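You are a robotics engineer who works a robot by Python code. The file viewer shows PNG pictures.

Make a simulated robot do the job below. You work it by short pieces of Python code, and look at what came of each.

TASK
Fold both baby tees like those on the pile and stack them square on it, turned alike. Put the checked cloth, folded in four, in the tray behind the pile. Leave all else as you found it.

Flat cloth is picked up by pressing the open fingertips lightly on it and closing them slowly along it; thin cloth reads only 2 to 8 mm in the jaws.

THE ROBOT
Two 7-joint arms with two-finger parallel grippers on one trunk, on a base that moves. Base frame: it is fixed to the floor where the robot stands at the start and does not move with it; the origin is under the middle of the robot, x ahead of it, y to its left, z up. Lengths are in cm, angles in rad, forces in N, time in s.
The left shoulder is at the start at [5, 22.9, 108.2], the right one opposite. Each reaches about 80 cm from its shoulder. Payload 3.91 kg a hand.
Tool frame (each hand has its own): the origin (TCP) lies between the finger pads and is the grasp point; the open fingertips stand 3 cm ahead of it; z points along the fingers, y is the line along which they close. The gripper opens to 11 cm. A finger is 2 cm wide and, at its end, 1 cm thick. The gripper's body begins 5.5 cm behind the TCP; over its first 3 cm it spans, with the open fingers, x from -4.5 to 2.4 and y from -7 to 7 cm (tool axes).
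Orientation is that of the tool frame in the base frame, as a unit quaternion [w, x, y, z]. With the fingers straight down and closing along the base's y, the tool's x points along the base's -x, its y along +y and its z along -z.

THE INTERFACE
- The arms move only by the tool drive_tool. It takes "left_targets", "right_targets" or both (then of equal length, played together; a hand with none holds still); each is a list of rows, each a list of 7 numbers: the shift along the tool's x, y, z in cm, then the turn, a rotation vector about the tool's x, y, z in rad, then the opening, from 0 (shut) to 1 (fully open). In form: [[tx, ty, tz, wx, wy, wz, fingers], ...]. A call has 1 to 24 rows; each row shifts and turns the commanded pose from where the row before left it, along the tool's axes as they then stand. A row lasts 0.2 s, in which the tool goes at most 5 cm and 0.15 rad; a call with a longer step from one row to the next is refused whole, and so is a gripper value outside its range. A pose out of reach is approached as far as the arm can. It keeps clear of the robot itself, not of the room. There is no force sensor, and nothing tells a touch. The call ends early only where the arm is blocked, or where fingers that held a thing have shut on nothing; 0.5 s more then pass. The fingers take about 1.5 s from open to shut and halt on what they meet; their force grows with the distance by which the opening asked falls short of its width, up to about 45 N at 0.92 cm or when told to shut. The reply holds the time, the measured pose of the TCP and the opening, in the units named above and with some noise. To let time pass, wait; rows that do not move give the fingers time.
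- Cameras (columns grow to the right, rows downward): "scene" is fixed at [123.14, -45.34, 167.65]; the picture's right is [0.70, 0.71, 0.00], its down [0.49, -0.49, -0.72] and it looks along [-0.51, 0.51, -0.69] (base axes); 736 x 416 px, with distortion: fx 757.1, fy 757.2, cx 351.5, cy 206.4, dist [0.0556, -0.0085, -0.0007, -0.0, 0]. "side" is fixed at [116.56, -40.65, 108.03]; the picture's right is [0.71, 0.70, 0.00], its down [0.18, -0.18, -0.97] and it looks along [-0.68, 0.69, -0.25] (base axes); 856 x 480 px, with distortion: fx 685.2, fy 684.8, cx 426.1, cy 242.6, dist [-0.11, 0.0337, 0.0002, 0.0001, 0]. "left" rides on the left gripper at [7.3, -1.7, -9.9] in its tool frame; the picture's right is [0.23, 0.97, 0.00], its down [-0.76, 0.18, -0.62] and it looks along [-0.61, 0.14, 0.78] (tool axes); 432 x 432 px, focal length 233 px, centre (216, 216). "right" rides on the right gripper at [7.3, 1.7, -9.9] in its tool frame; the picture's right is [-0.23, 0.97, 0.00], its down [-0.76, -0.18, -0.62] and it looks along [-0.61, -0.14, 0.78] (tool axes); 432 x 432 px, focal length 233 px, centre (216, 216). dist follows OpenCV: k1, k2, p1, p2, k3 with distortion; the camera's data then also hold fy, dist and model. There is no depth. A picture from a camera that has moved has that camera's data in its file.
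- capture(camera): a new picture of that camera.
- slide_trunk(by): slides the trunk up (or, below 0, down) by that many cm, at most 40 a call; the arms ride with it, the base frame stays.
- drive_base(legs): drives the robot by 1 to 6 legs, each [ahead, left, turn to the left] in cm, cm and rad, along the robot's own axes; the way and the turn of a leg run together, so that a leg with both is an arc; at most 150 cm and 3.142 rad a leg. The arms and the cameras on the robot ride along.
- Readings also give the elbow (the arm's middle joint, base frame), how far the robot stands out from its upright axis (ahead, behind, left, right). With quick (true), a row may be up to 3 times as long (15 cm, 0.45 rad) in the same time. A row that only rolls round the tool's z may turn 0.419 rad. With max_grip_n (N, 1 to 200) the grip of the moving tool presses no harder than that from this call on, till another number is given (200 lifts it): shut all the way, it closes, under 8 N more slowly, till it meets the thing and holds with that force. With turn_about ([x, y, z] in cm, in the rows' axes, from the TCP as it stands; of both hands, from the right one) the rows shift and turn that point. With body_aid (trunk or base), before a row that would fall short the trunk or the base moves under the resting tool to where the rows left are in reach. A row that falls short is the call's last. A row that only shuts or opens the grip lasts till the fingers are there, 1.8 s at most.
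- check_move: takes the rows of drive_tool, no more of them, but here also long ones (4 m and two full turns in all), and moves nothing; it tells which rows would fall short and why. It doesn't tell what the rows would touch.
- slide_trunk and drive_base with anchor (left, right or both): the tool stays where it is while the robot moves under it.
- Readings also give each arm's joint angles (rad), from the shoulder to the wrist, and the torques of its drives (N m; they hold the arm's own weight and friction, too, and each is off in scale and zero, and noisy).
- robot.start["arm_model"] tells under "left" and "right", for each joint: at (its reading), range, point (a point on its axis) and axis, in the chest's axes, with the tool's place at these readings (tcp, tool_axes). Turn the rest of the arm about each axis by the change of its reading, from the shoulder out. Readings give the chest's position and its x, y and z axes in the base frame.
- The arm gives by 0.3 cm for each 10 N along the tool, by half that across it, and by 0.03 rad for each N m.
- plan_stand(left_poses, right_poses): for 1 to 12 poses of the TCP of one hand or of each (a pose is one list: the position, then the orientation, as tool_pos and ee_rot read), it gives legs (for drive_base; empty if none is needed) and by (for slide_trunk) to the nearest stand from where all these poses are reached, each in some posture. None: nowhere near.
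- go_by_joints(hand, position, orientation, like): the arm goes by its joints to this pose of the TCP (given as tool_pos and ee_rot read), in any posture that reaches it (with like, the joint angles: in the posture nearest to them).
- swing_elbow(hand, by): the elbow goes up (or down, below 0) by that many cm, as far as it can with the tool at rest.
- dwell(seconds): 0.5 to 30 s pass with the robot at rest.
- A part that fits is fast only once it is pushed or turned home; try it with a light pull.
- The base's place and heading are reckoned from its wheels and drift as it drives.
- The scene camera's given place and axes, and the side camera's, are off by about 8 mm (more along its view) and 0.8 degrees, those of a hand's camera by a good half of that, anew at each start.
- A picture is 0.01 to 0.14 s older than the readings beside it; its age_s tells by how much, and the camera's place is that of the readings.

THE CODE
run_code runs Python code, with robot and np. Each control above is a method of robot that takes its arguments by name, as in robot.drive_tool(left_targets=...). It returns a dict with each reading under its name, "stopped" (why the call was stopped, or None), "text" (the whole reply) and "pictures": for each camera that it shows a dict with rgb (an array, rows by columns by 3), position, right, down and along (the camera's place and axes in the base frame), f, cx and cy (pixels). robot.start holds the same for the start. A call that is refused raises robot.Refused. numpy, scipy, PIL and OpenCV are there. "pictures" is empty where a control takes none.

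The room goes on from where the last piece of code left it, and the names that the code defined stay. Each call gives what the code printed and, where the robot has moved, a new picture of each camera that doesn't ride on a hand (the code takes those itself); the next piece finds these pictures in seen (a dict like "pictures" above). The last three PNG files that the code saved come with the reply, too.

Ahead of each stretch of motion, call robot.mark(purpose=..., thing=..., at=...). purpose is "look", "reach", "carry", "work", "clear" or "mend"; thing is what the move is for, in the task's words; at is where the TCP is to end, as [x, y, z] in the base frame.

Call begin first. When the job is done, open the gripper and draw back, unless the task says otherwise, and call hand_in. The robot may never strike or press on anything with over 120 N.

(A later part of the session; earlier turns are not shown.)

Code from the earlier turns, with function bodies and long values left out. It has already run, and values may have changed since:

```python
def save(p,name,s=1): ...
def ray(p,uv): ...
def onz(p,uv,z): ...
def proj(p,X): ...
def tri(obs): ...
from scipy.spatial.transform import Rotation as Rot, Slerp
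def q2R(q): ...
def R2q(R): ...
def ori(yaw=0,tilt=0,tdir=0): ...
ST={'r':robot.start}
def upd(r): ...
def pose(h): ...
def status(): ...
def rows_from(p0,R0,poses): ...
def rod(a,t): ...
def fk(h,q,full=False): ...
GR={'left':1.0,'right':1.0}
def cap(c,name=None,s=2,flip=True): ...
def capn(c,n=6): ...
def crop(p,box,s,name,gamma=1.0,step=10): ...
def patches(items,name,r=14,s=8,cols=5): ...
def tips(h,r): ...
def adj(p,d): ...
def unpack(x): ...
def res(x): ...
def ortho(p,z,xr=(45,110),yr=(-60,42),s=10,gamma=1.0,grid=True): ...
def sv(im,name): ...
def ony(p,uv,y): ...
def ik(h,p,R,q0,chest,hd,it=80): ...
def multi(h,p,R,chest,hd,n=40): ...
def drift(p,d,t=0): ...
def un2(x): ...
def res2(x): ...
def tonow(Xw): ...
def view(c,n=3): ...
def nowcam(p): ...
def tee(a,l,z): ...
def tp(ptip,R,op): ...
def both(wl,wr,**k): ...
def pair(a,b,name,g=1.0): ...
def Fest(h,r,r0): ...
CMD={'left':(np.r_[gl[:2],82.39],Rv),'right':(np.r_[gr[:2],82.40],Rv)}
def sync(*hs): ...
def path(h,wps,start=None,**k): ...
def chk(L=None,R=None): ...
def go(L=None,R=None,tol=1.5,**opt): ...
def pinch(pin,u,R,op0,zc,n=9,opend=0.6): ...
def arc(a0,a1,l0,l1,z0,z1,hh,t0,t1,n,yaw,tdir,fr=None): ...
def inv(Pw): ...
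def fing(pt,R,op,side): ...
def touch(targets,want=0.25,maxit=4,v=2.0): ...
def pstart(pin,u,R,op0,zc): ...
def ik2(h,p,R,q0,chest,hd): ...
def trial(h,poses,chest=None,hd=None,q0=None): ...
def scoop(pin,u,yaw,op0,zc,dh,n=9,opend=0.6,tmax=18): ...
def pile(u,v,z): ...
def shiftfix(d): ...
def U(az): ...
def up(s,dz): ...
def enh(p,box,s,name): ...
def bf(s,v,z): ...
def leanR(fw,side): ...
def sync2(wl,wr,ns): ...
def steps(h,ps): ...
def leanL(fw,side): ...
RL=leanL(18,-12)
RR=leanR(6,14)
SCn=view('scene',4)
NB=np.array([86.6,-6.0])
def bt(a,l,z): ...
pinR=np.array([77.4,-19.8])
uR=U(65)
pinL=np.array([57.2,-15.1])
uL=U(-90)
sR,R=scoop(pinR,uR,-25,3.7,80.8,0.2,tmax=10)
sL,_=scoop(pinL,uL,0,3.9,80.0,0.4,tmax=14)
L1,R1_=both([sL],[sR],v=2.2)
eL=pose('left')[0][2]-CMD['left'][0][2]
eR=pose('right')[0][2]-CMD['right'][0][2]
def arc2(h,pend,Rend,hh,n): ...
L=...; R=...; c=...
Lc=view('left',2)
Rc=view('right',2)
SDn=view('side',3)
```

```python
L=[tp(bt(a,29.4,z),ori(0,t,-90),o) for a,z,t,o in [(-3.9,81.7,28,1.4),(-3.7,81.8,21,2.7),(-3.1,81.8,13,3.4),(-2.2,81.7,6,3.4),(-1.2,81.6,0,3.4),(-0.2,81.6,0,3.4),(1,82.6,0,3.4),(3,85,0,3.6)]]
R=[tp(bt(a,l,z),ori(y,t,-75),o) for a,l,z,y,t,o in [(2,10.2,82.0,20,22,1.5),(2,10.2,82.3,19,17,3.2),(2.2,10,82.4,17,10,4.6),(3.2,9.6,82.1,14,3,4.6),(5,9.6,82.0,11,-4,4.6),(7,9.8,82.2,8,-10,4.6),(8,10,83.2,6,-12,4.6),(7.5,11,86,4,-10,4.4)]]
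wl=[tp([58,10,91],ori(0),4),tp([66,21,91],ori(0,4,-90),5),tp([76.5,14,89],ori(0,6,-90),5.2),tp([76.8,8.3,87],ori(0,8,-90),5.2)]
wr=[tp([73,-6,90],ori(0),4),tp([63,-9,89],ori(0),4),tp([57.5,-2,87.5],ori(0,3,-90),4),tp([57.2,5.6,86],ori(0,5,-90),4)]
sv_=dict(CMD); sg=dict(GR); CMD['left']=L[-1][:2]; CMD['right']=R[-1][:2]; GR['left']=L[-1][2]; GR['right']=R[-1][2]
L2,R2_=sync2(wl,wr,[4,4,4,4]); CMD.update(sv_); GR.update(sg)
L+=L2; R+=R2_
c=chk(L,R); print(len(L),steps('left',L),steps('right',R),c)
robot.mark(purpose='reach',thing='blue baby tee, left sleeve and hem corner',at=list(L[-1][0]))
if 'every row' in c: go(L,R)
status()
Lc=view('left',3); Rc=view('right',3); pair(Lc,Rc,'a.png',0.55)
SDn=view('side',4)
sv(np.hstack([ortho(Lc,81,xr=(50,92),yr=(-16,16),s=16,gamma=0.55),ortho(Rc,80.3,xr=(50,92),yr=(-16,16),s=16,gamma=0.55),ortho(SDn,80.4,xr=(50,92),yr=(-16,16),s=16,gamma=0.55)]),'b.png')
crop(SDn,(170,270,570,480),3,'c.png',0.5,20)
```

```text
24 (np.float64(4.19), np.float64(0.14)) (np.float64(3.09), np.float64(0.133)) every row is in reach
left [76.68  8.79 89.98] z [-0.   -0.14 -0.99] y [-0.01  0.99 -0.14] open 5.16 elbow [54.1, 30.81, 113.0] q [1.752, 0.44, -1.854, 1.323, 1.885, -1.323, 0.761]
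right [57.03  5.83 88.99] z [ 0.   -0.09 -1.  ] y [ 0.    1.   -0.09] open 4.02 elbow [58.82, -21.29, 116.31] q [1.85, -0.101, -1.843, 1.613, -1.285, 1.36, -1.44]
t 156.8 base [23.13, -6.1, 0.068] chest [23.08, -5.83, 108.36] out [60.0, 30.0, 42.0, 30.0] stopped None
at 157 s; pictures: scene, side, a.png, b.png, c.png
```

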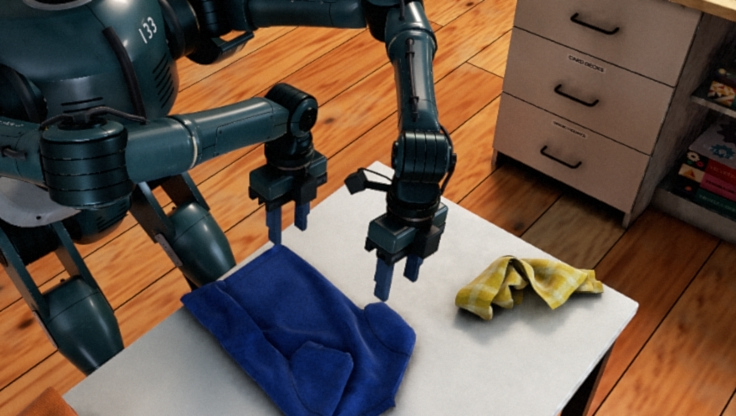

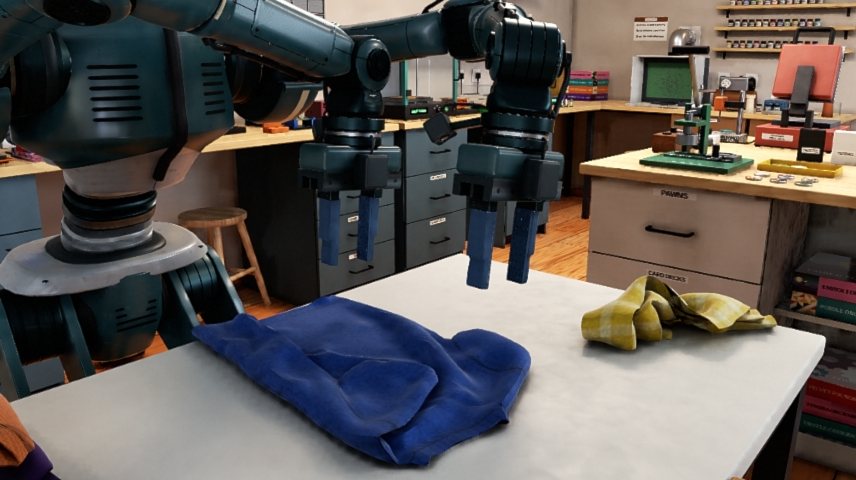

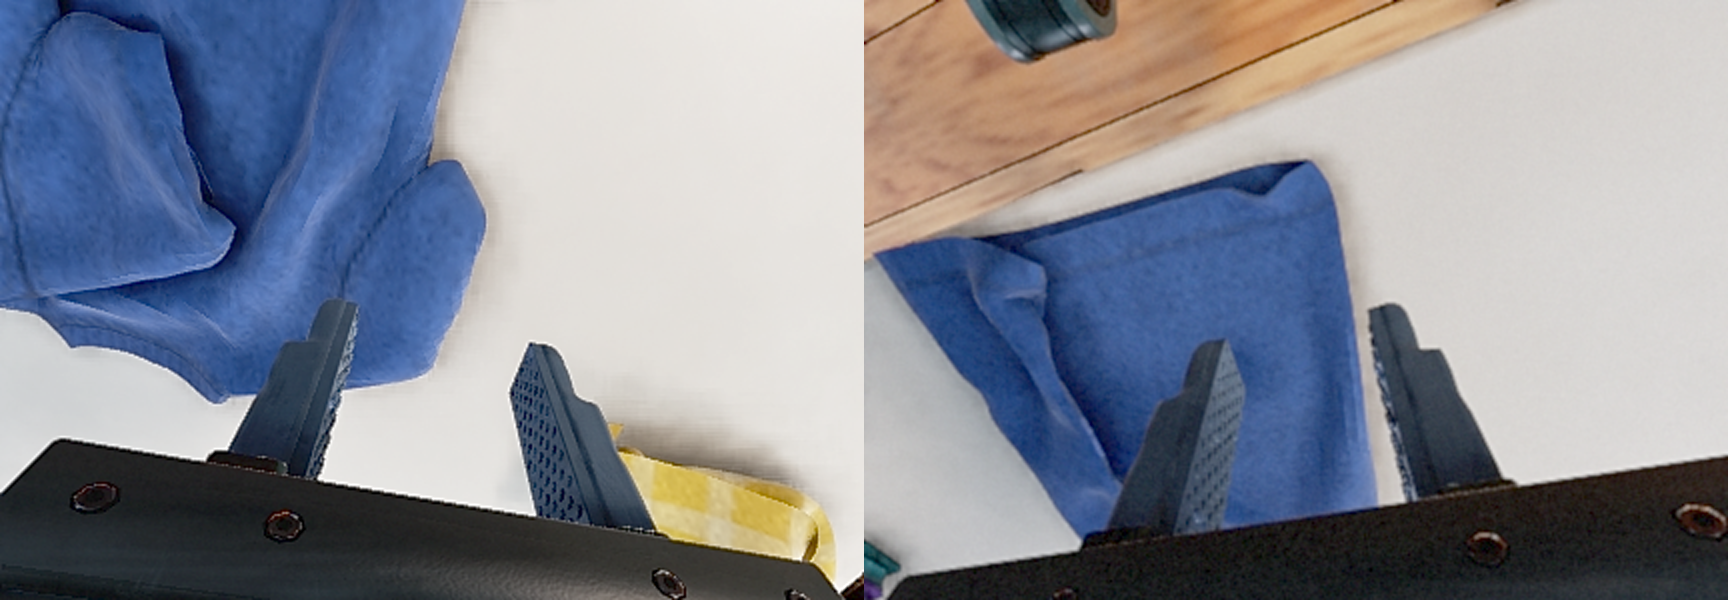

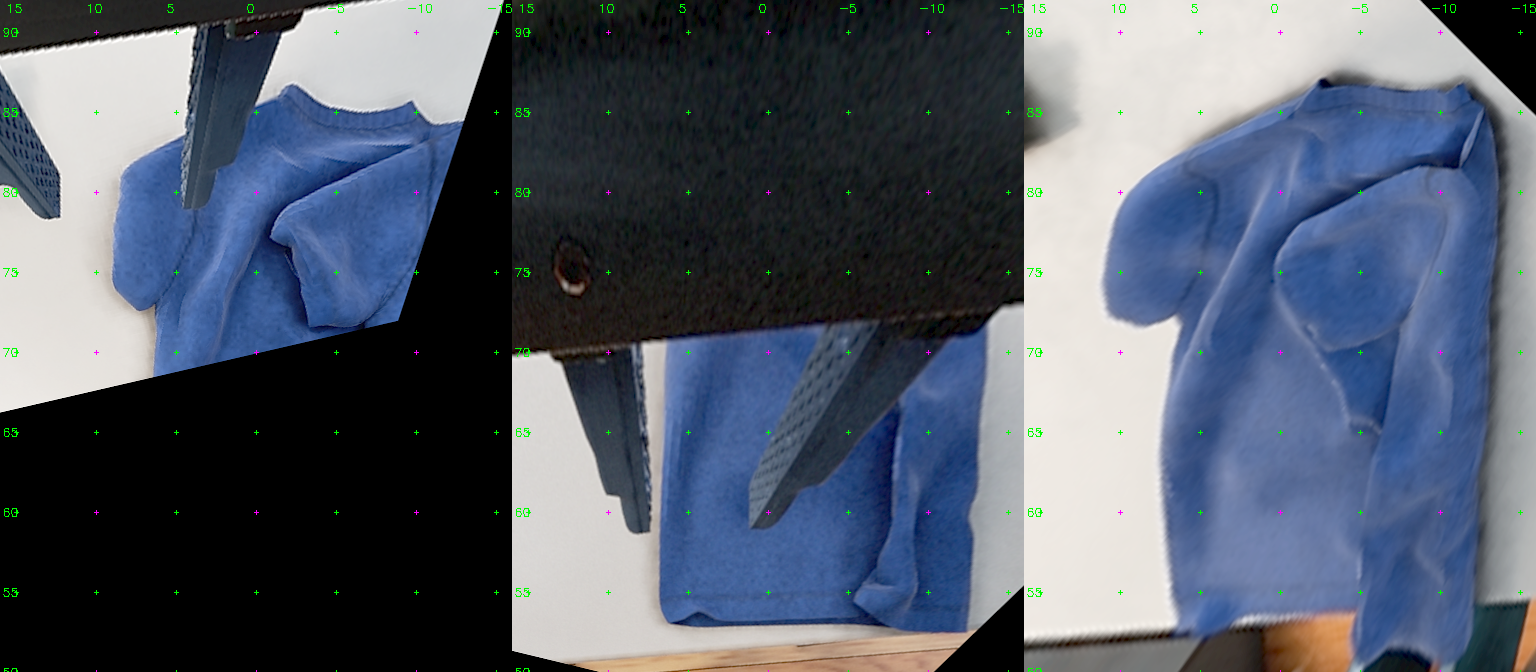

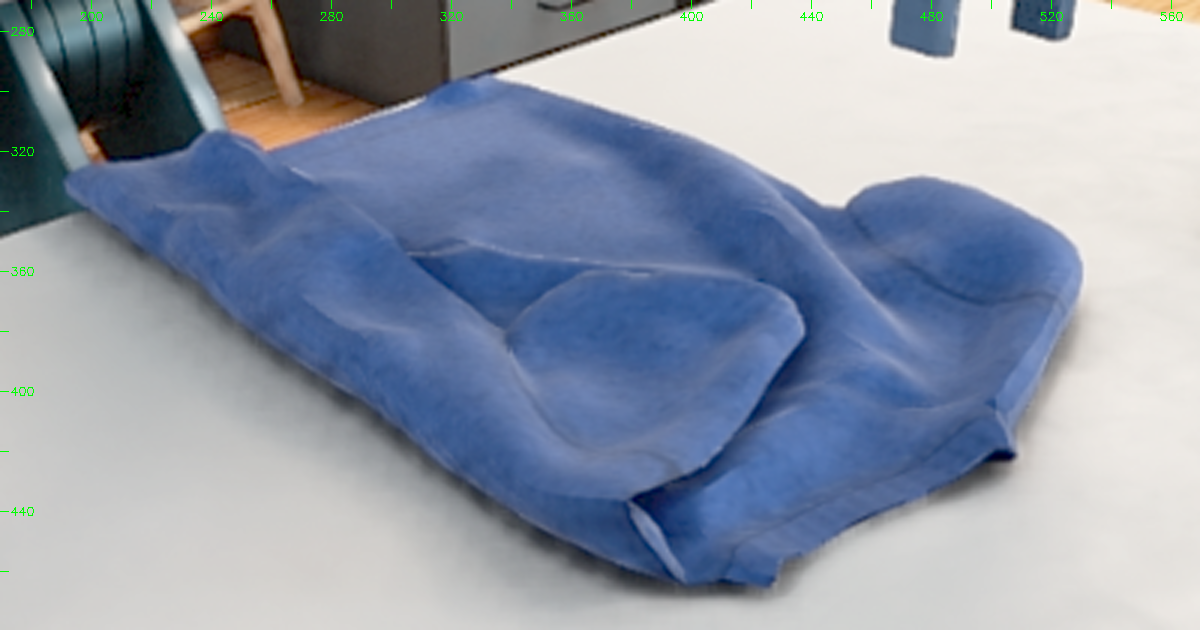

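```python
pinL=np.array([76.8,6.0]); uL=U(90); pinR=np.array([56.6,3.9]); uR=U(90)
sL,_=scoop(pinL,uL,0,4.4,80.35,0.7,tmax=16); sR,_=scoop(pinR,uR,0,3.9,80.0,0.4,tmax=12)
robot.mark(purpose='work',thing='blue baby tee, pinch the left side',at=list(sL[0]))
dz=touch({'left':sL,'right':sR}); print(dz)
_,L=scoop(pinL,uL,0,4.4,80.35+dz['left'],0.7,tmax=16); _,R=scoop(pinR,uR,0,3.9,80.0+dz['right'],0.4,tmax=12)
go(L,R); print(ST['r']['left_opening'],ST['r']['right_opening'])
if min(ST['r']['left_opening'],ST['r']['right_opening'])>0.12:
    L=arc2('left',np.array([76.8,-3.9,82.6]),ori(0,22,90),4.2,12); R=arc2('right',np.array([56.6,-0.8,81.6]),ori(0,32,90),2.2,12)
    c=chk(L,R); print(c,steps('left',L),steps('right',R))
    robot.mark(purpose='work',thing='blue baby tee, fold the left side in',at=list(L[-1][0]))
    if 'every row' in c: go(L,R)
status()
Lc=view('left',2); Rc=view('right',2); pair(Lc,Rc,'a.png',0.55)
SDn=view('side',3)
sv(np.hstack([ortho(Lc,81,xr=(50,92),yr=(-18,10),s=16,gamma=0.55),ortho(Rc,80.4,xr=(50,92),yr=(-18,10),s=16,gamma=0.55),ortho(view('scene'),80.8,xr=(50,92),yr=(-18,10),s=16,gamma=0.55)]),'b.png')
crop(SDn,(170,270,570,480),3,'c.png',0.5,20)
```

```text
held up by {'left': np.float64(0.23), 'right': np.float64(0.35)}
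{'left': np.float64(-0.019502265976498734), 'right': np.float64(0.09919621704291615)}
0.39 0.24
every row is in reach (np.float64(1.89), np.float64(0.069)) (np.float64(1.06), np.float64(0.08))
left [76.7  -4.98 85.42] z [ 0.    0.38 -0.93] y [-0.    0.93  0.38] open 0.36 elbow [56.39, 8.99, 109.68] q [1.653, -0.283, -2.033, 0.73, 1.749, -1.614, 0.895]
right [56.4  -2.43 84.14] z [-0.    0.53 -0.85] y [0.   0.85 0.53] open 0.24 elbow [58.09, -40.69, 110.59] q [1.688, 0.536, -1.979, 2.166, -1.791, 0.677, -1.379]
t 164.6 base [23.13, -6.11, 0.068] chest [23.05, -5.81, 108.2] out [58.0, 30.0, 30.0, 44.0] stopped None
at 165 s; pictures: scene, side, a.png, b.png, c.png
```

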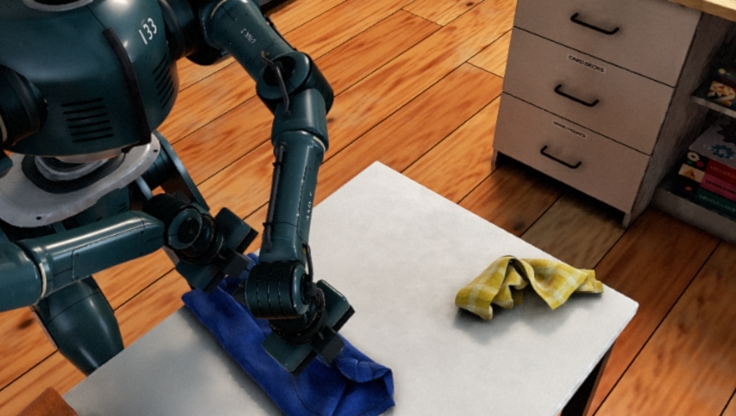

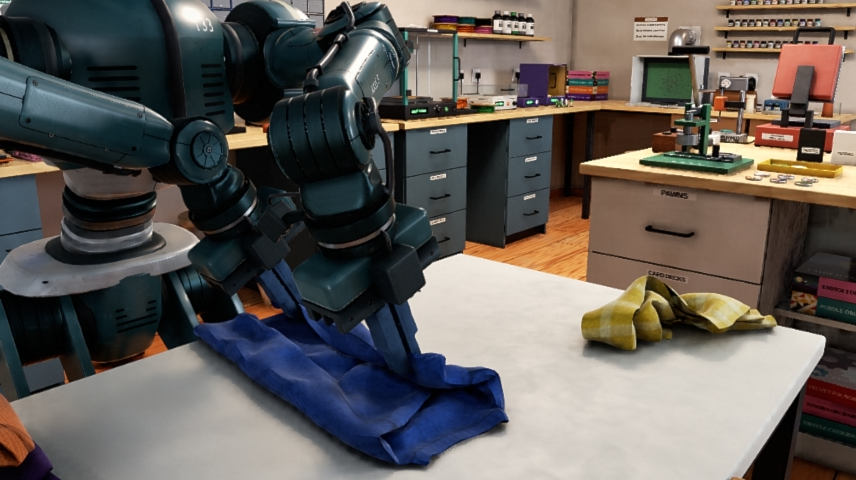

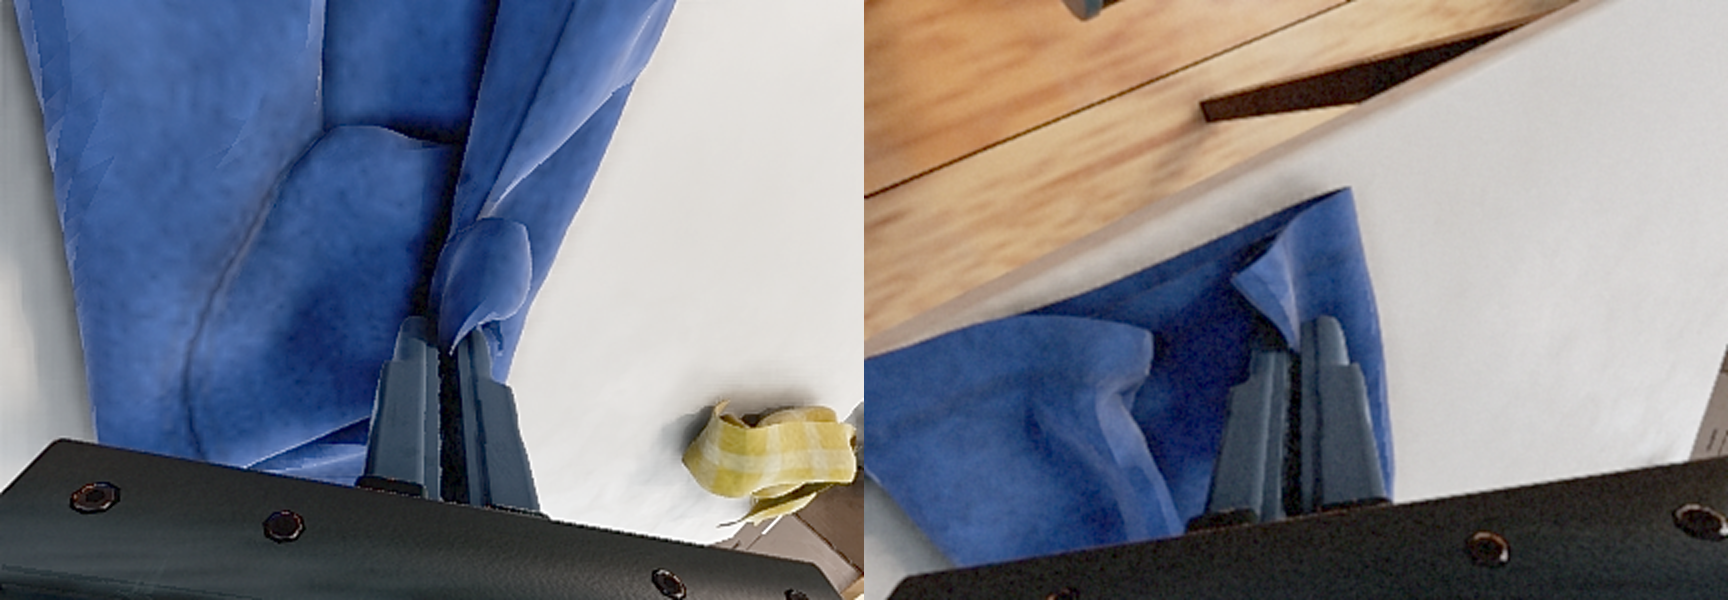

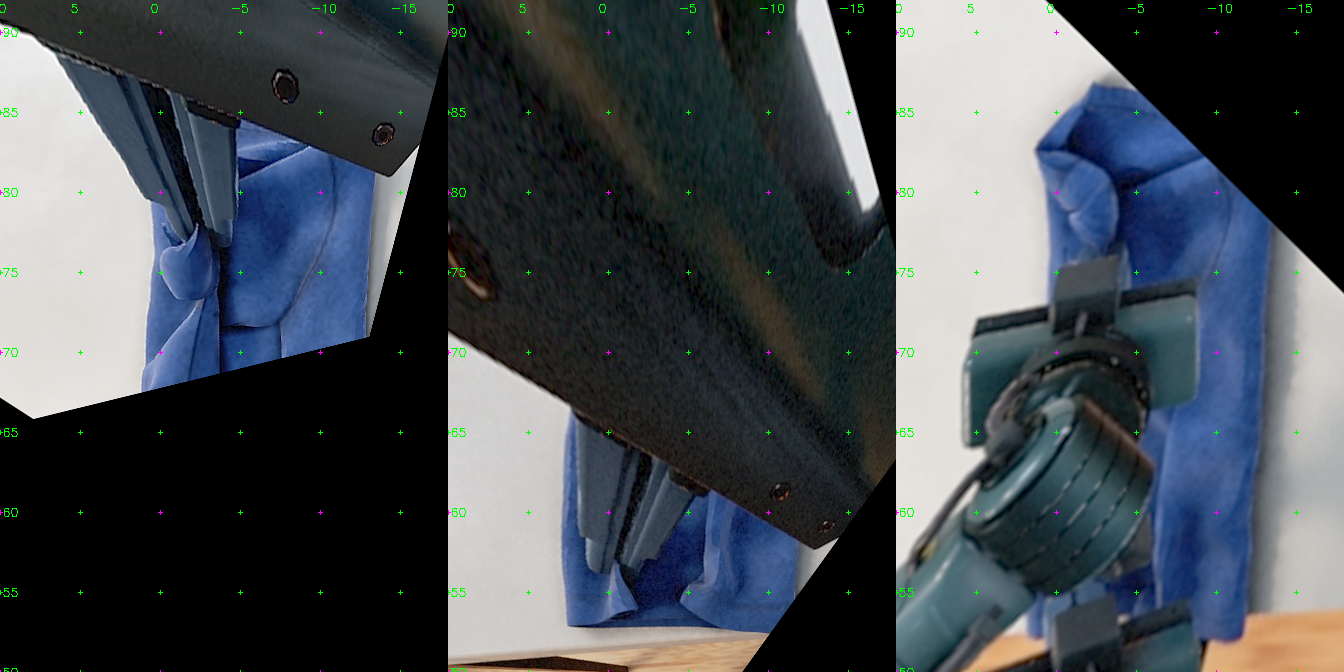

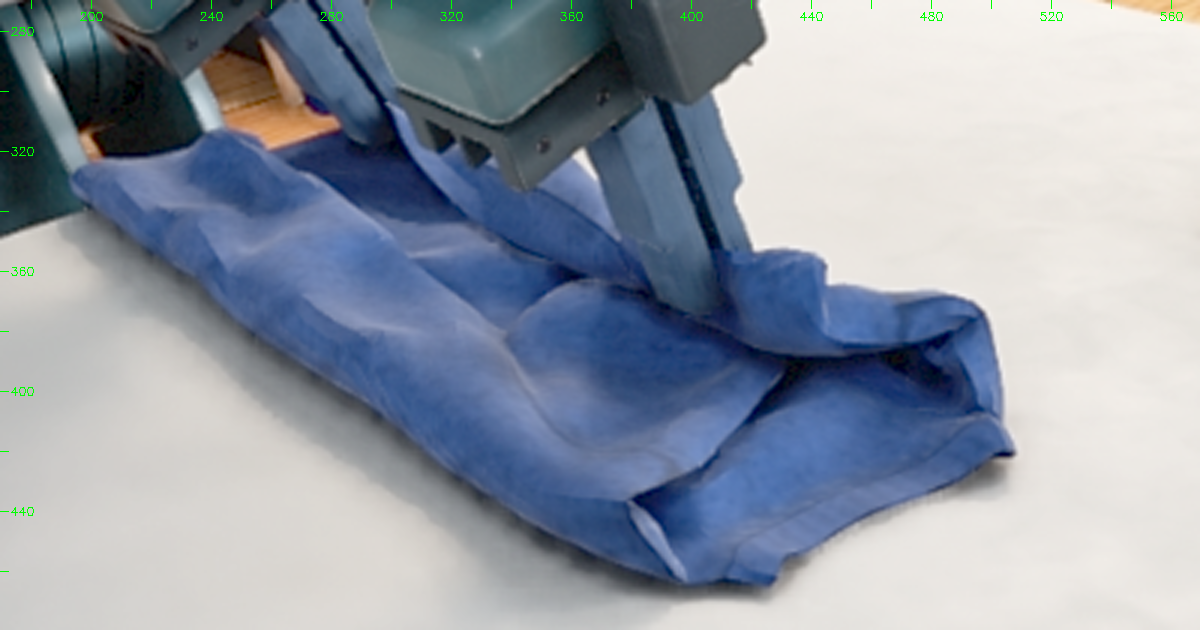

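```python
L=[tp([76.8,y,z],ori(0,t,90),o) for y,z,t,o in [(-3.9,82.6,22,0),(-3.9,82.7,19,1.5),(-3.8,83.0,15,3.2),(-3.3,83.3,9,5),(-2.8,83.2,2,6.4),(-4.5,82.9,-2,6.4),(-7,82.9,-5,6.4),(-9.5,82.9,-8,6.4),(-11.5,83.0,-11,6.4),(-12,85.5,-12,6.4)]]
R=[tp([56.6,y,z],ori(0,t,90),o) for y,z,t,o in [(-1.4,81.6,32,0),(-1.5,81.7,28,1.4),(-1.6,81.8,21,2.7),(-2.0,81.8,13,3.2),(-2.7,81.7,6,3.2),(-3.5,81.7,-1,3.2),(-4.3,81.8,-7,3.2),(-4.9,82.2,-10,3.2),(-5,84,-8,3.2),(-5,86,-4,3.4)]]
L+=path('left',[tp([76,-8,92],ori(0,8,-90),6),tp([70,27,102],ori(-30),6)],start=L[-1][:2],g0=L[-1][2],n=13)
R+=path('right',[tp([54.6,-5,86],ori(-90,4,0),4.0)],start=R[-1][:2],g0=R[-1][2],n=13)
c=chk(L,R); print(len(L),steps('left',L),steps('right',R),c)
robot.mark(purpose='clear',thing='blue baby tee, left side',at=list(L[-1][0]))
if 'every row' in c: go(L,R)
status()
Lc=view('left',3); Rc=view('right',3); pair(Lc,Rc,'a.png',0.55)
SDn=view('side',4); SCn=view('scene',4)
sv(np.hstack([ortho(Rc,80.3,xr=(48,92),yr=(-18,10),s=16,gamma=0.55),ortho(SCn,80.8,xr=(48,92),yr=(-18,10),s=16,gamma=0.55),ortho(SDn,80.4,xr=(48,92),yr=(-18,10),s=16,gamma=0.55)]),'b.png')
crop(SDn,(170,270,570,480),3,'c.png',0.5,20)
```

```text
23 (np.float64(3.68), np.float64(0.122)) (np.float64(2.03), np.float64(0.14)) every row is in reach
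left [ 69.83  26.98 105.09] z [-0.  0. -1.] y [0.5  0.87 0.  ] open 6.06 elbow [44.09, 41.09, 117.7] q [2.047, 0.871, -1.761, 1.506, 1.864, -1.772, 0.047]
right [54.23 -5.07 88.98] z [ 0.07 -0.   -1.  ] y [1.   0.   0.07] open 4.11 elbow [56.91, -30.79, 122.99] q [2.101, 0.195, -2.037, 2.138, -1.347, 1.044, 0.269]
t 169.9 base [23.13, -6.11, 0.068] chest [23.06, -5.82, 108.17] out [54.0, 30.0, 52.0, 34.0] stopped None
at 170 s; pictures: scene, side, a.png, b.png, c.png
```

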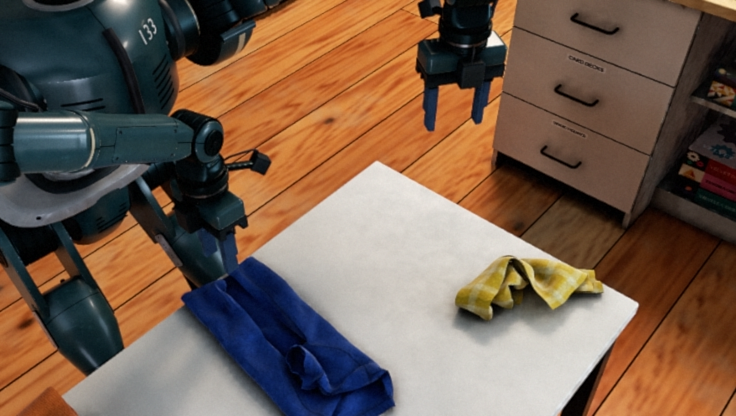

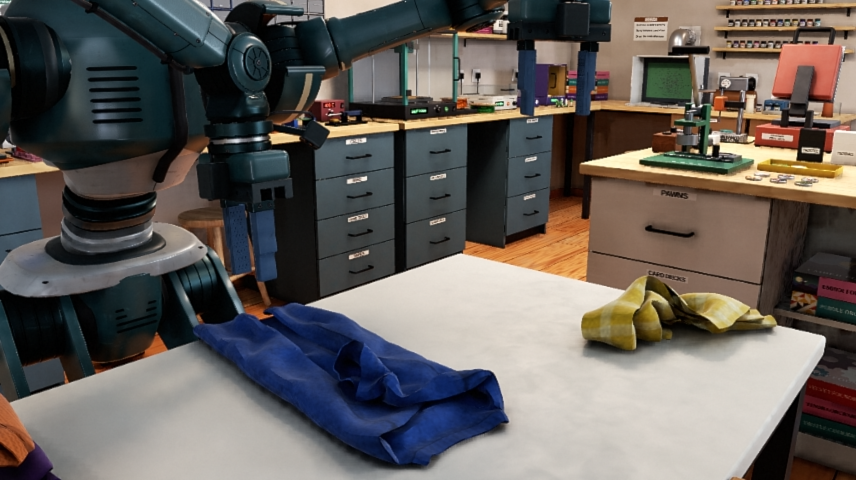

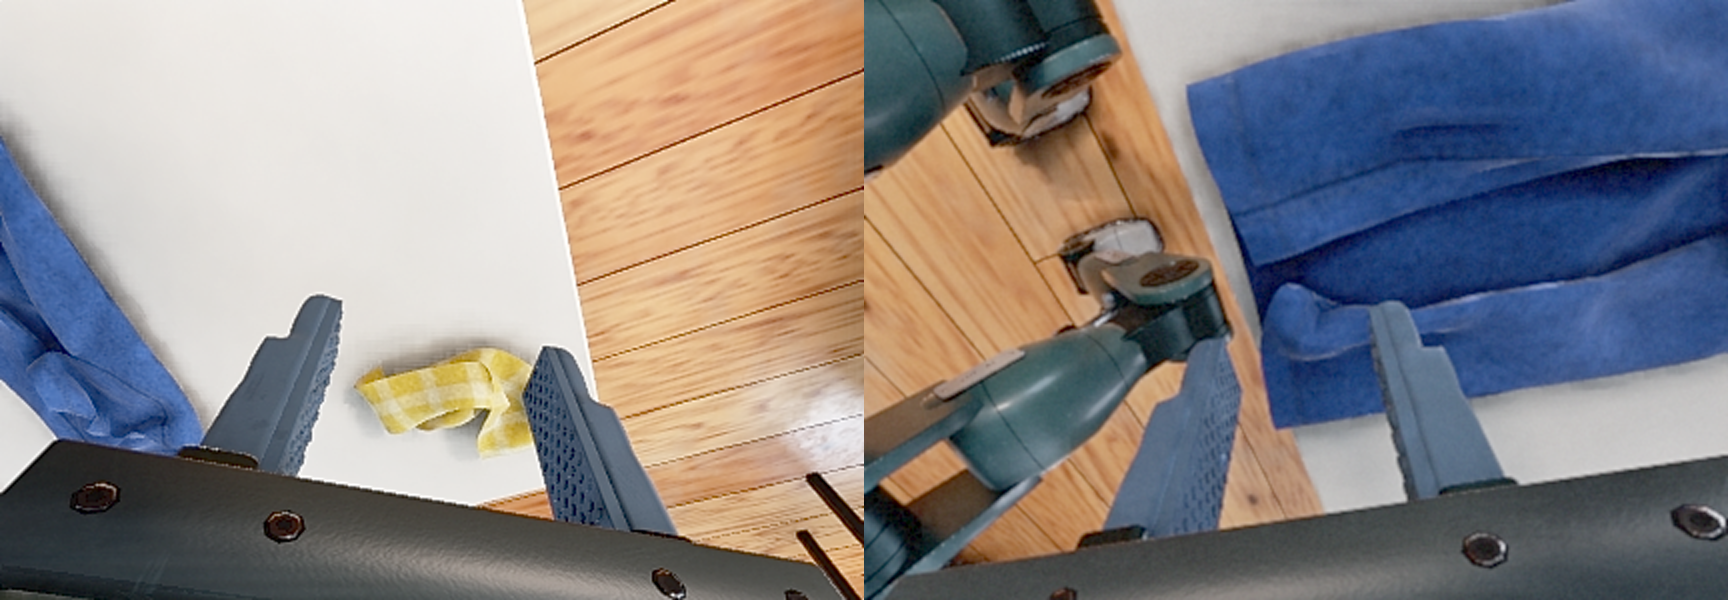

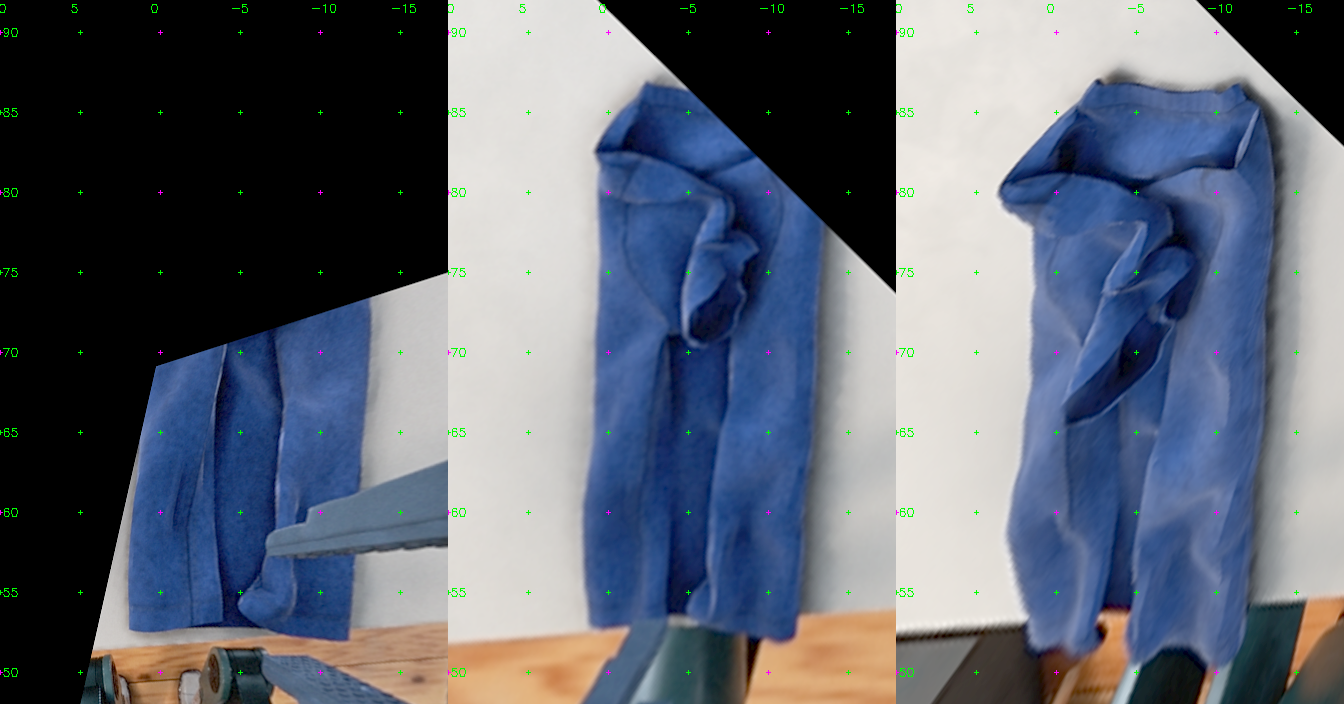

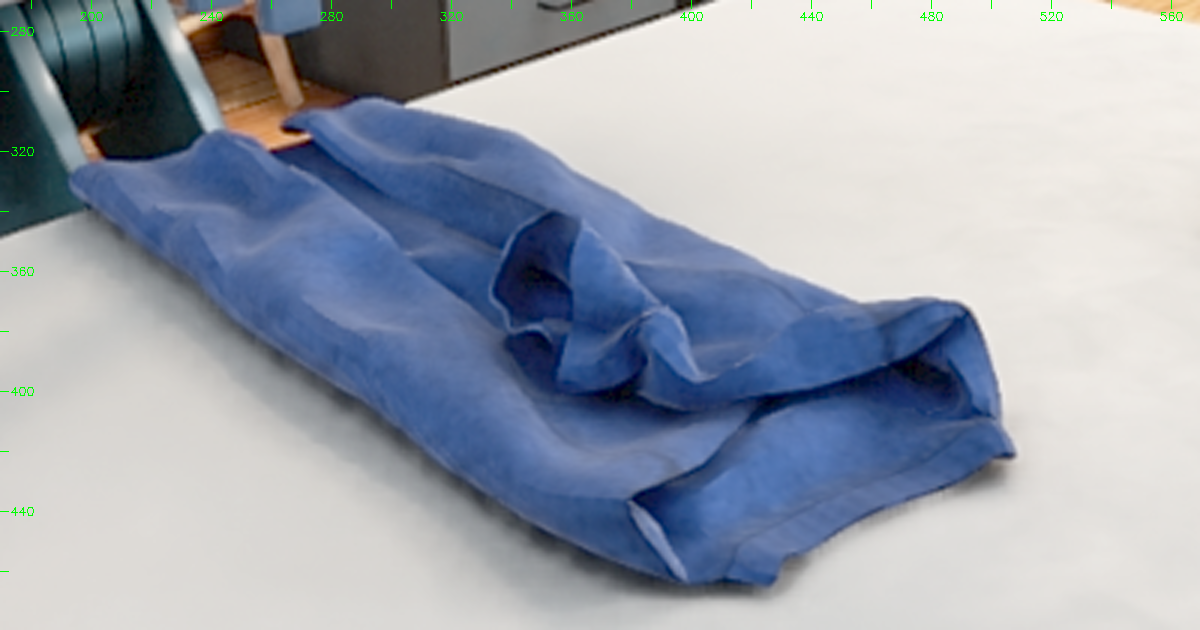

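```python
crop(SCn,(255,315,405,416),8,'a.png',0.5); crop(SDn,(310,325,510,440),7,'b.png',0.5); crop(Lc,(0,150,110,235),8,'c.png',0.5)
for nm,a,b in [('cuff top',(298,345),(353,340)),('cuff right',(287,362),(333,367)),('sleeve top corner',(322,373),(390,372)),('shoulder fold',(388,371),(487,370))]:
    print(nm,*tri([(SCn,a),(SDn,b)]))
```

```text
cuff top [72.96 -6.67 84.41] [0.0, 0.0]
cuff right [72.84 -8.75 82.48] [0.08, 0.08]
sleeve top corner [77.79 -6.74 83.02] [0.04, 0.04]
shoulder fold [83.41 -0.46 82.96] [0.29, 0.29]
at 170 s; pictures: a.png, b.png, c.png
```

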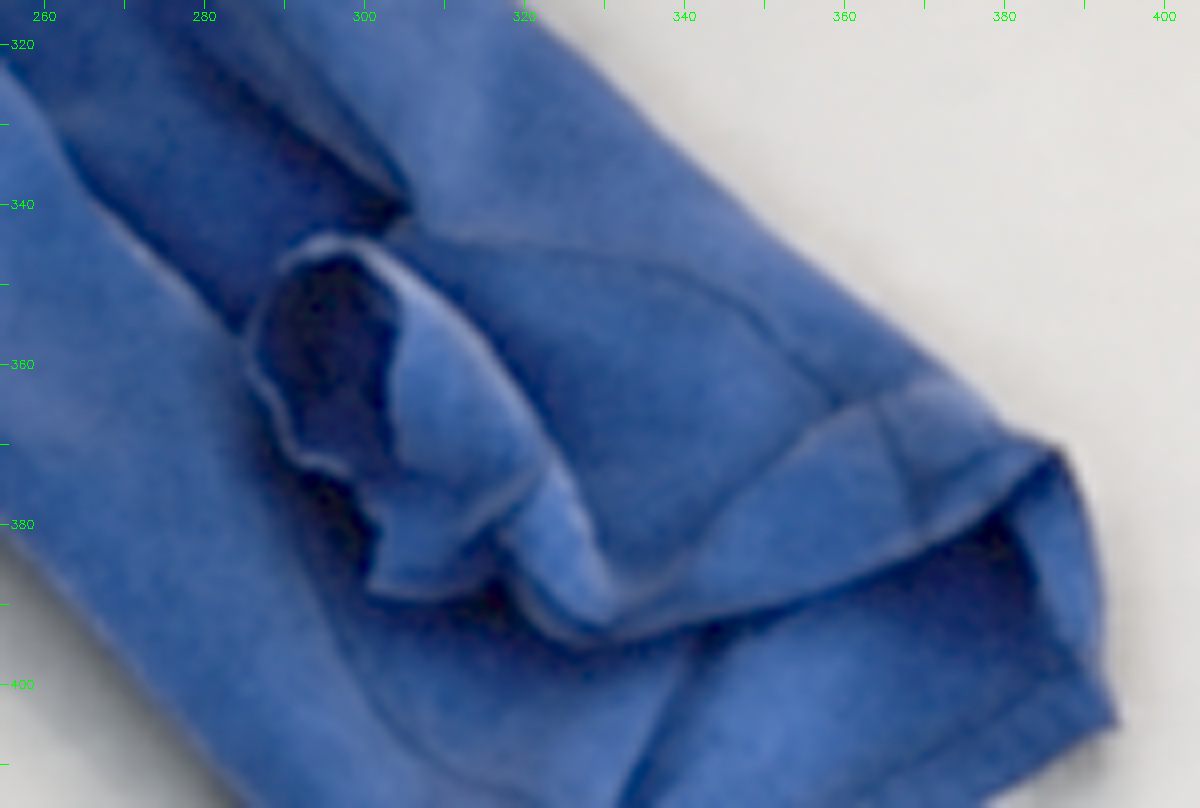

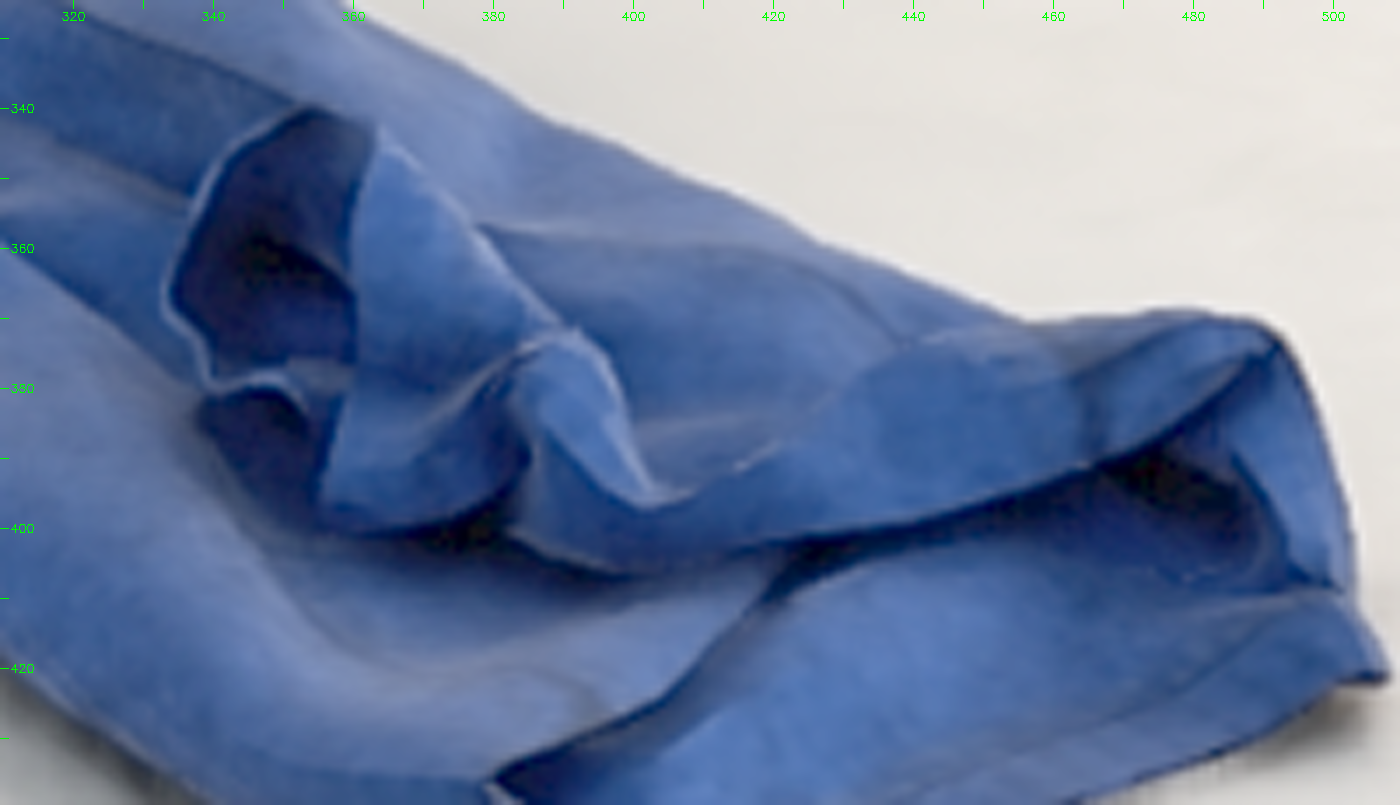

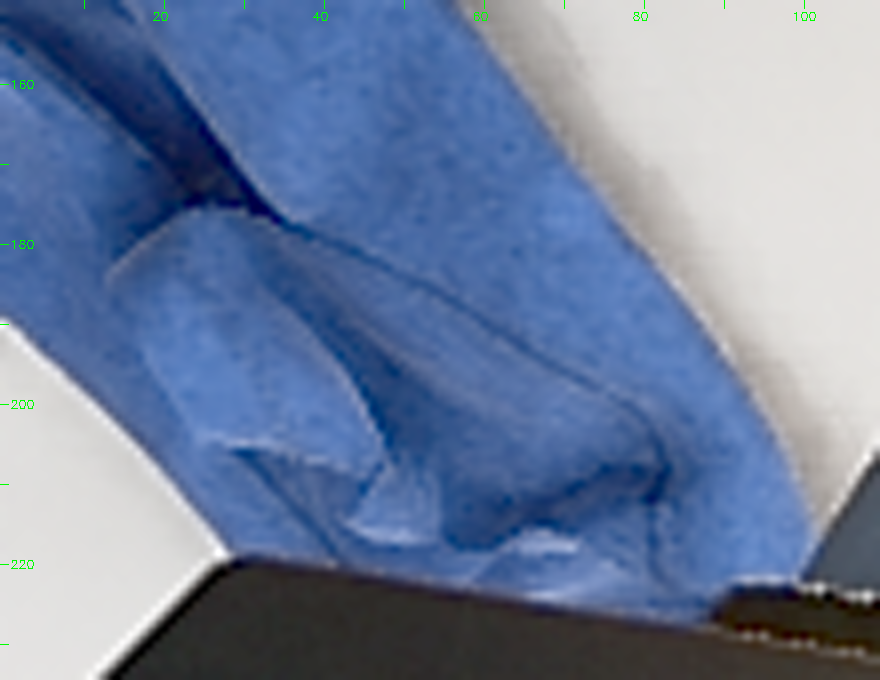

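```python
Rs=ori(-88)
L=path('left',[tp([75,4,90],Rs,3.6),tp([75.2,-2.6,84.5],Rs,3.6)],v=4)
L+=[tp([75.2,y,z],Rs,3.6) for y,z in [(-3,83.2),(-3.8,82.6),(-5.2,82.3),(-6.7,82.1),(-8.0,81.8),(-8.6,81.5),(-8.6,81.5),(-8.8,83),(-8.5,86)]]
L+=path('left',[tp([74,-2,92],Rs,4),tp([71,24,101],ori(-80),5)],start=L[-1][:2],g0=L[-1][2],v=4.5)
c=chk(L); print(len(L),steps('left',L),c)
robot.mark(purpose='work',thing='blue baby tee, smooth the left sleeve',at=[75.2,-8.6,84.5])
if 'every row' in c: go(L)
pr=np.array([56.2,-4.8]); s,_=scoop(pr,U(180),-90,4.2,80.05,0.3,tmax=12)
robot.mark(purpose='reach',thing='blue baby tee, hem',at=list(s[0]))
dz=touch({'right':s}); print(dz); status()
Lc=view('left',3); Rc=view('right',3); pair(Lc,Rc,'a.png',0.55)
SDn=view('side',4); SCn=view('scene',4)
crop(SDn,(170,270,570,480),3,'c.png',0.5,20); crop(SCn,(170,250,410,416),5,'b.png',0.5,20)
```

```text
30 (np.float64(4.07), np.float64(0.129)) every row is in reach
held up by {'right': np.float64(0.12)}
held up by {'right': np.float64(0.32)}
{'right': np.float64(-0.18384938901940018)}
left [ 70.78  23.94 104.08] z [ 0.  0. -1.] y [0.98 0.18 0.  ] open 4.95 elbow [46.1, 39.88, 116.9] q [1.972, 0.81, -1.689, 1.508, 1.834, -1.761, -0.757]
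right [53.77 -4.89 82.99] z [ 0.07  0.   -1.  ] y [1.   0.   0.07] open 4.14 elbow [58.48, -28.5, 119.61] q [1.983, 0.124, -2.142, 2.119, -1.52, 0.956, 0.374]
t 179.0 base [23.13, -6.11, 0.068] chest [23.02, -5.87, 108.19] out [55.0, 30.0, 51.0, 32.0] stopped None
at 179 s; pictures: scene, side, a.png, c.png, b.png
```

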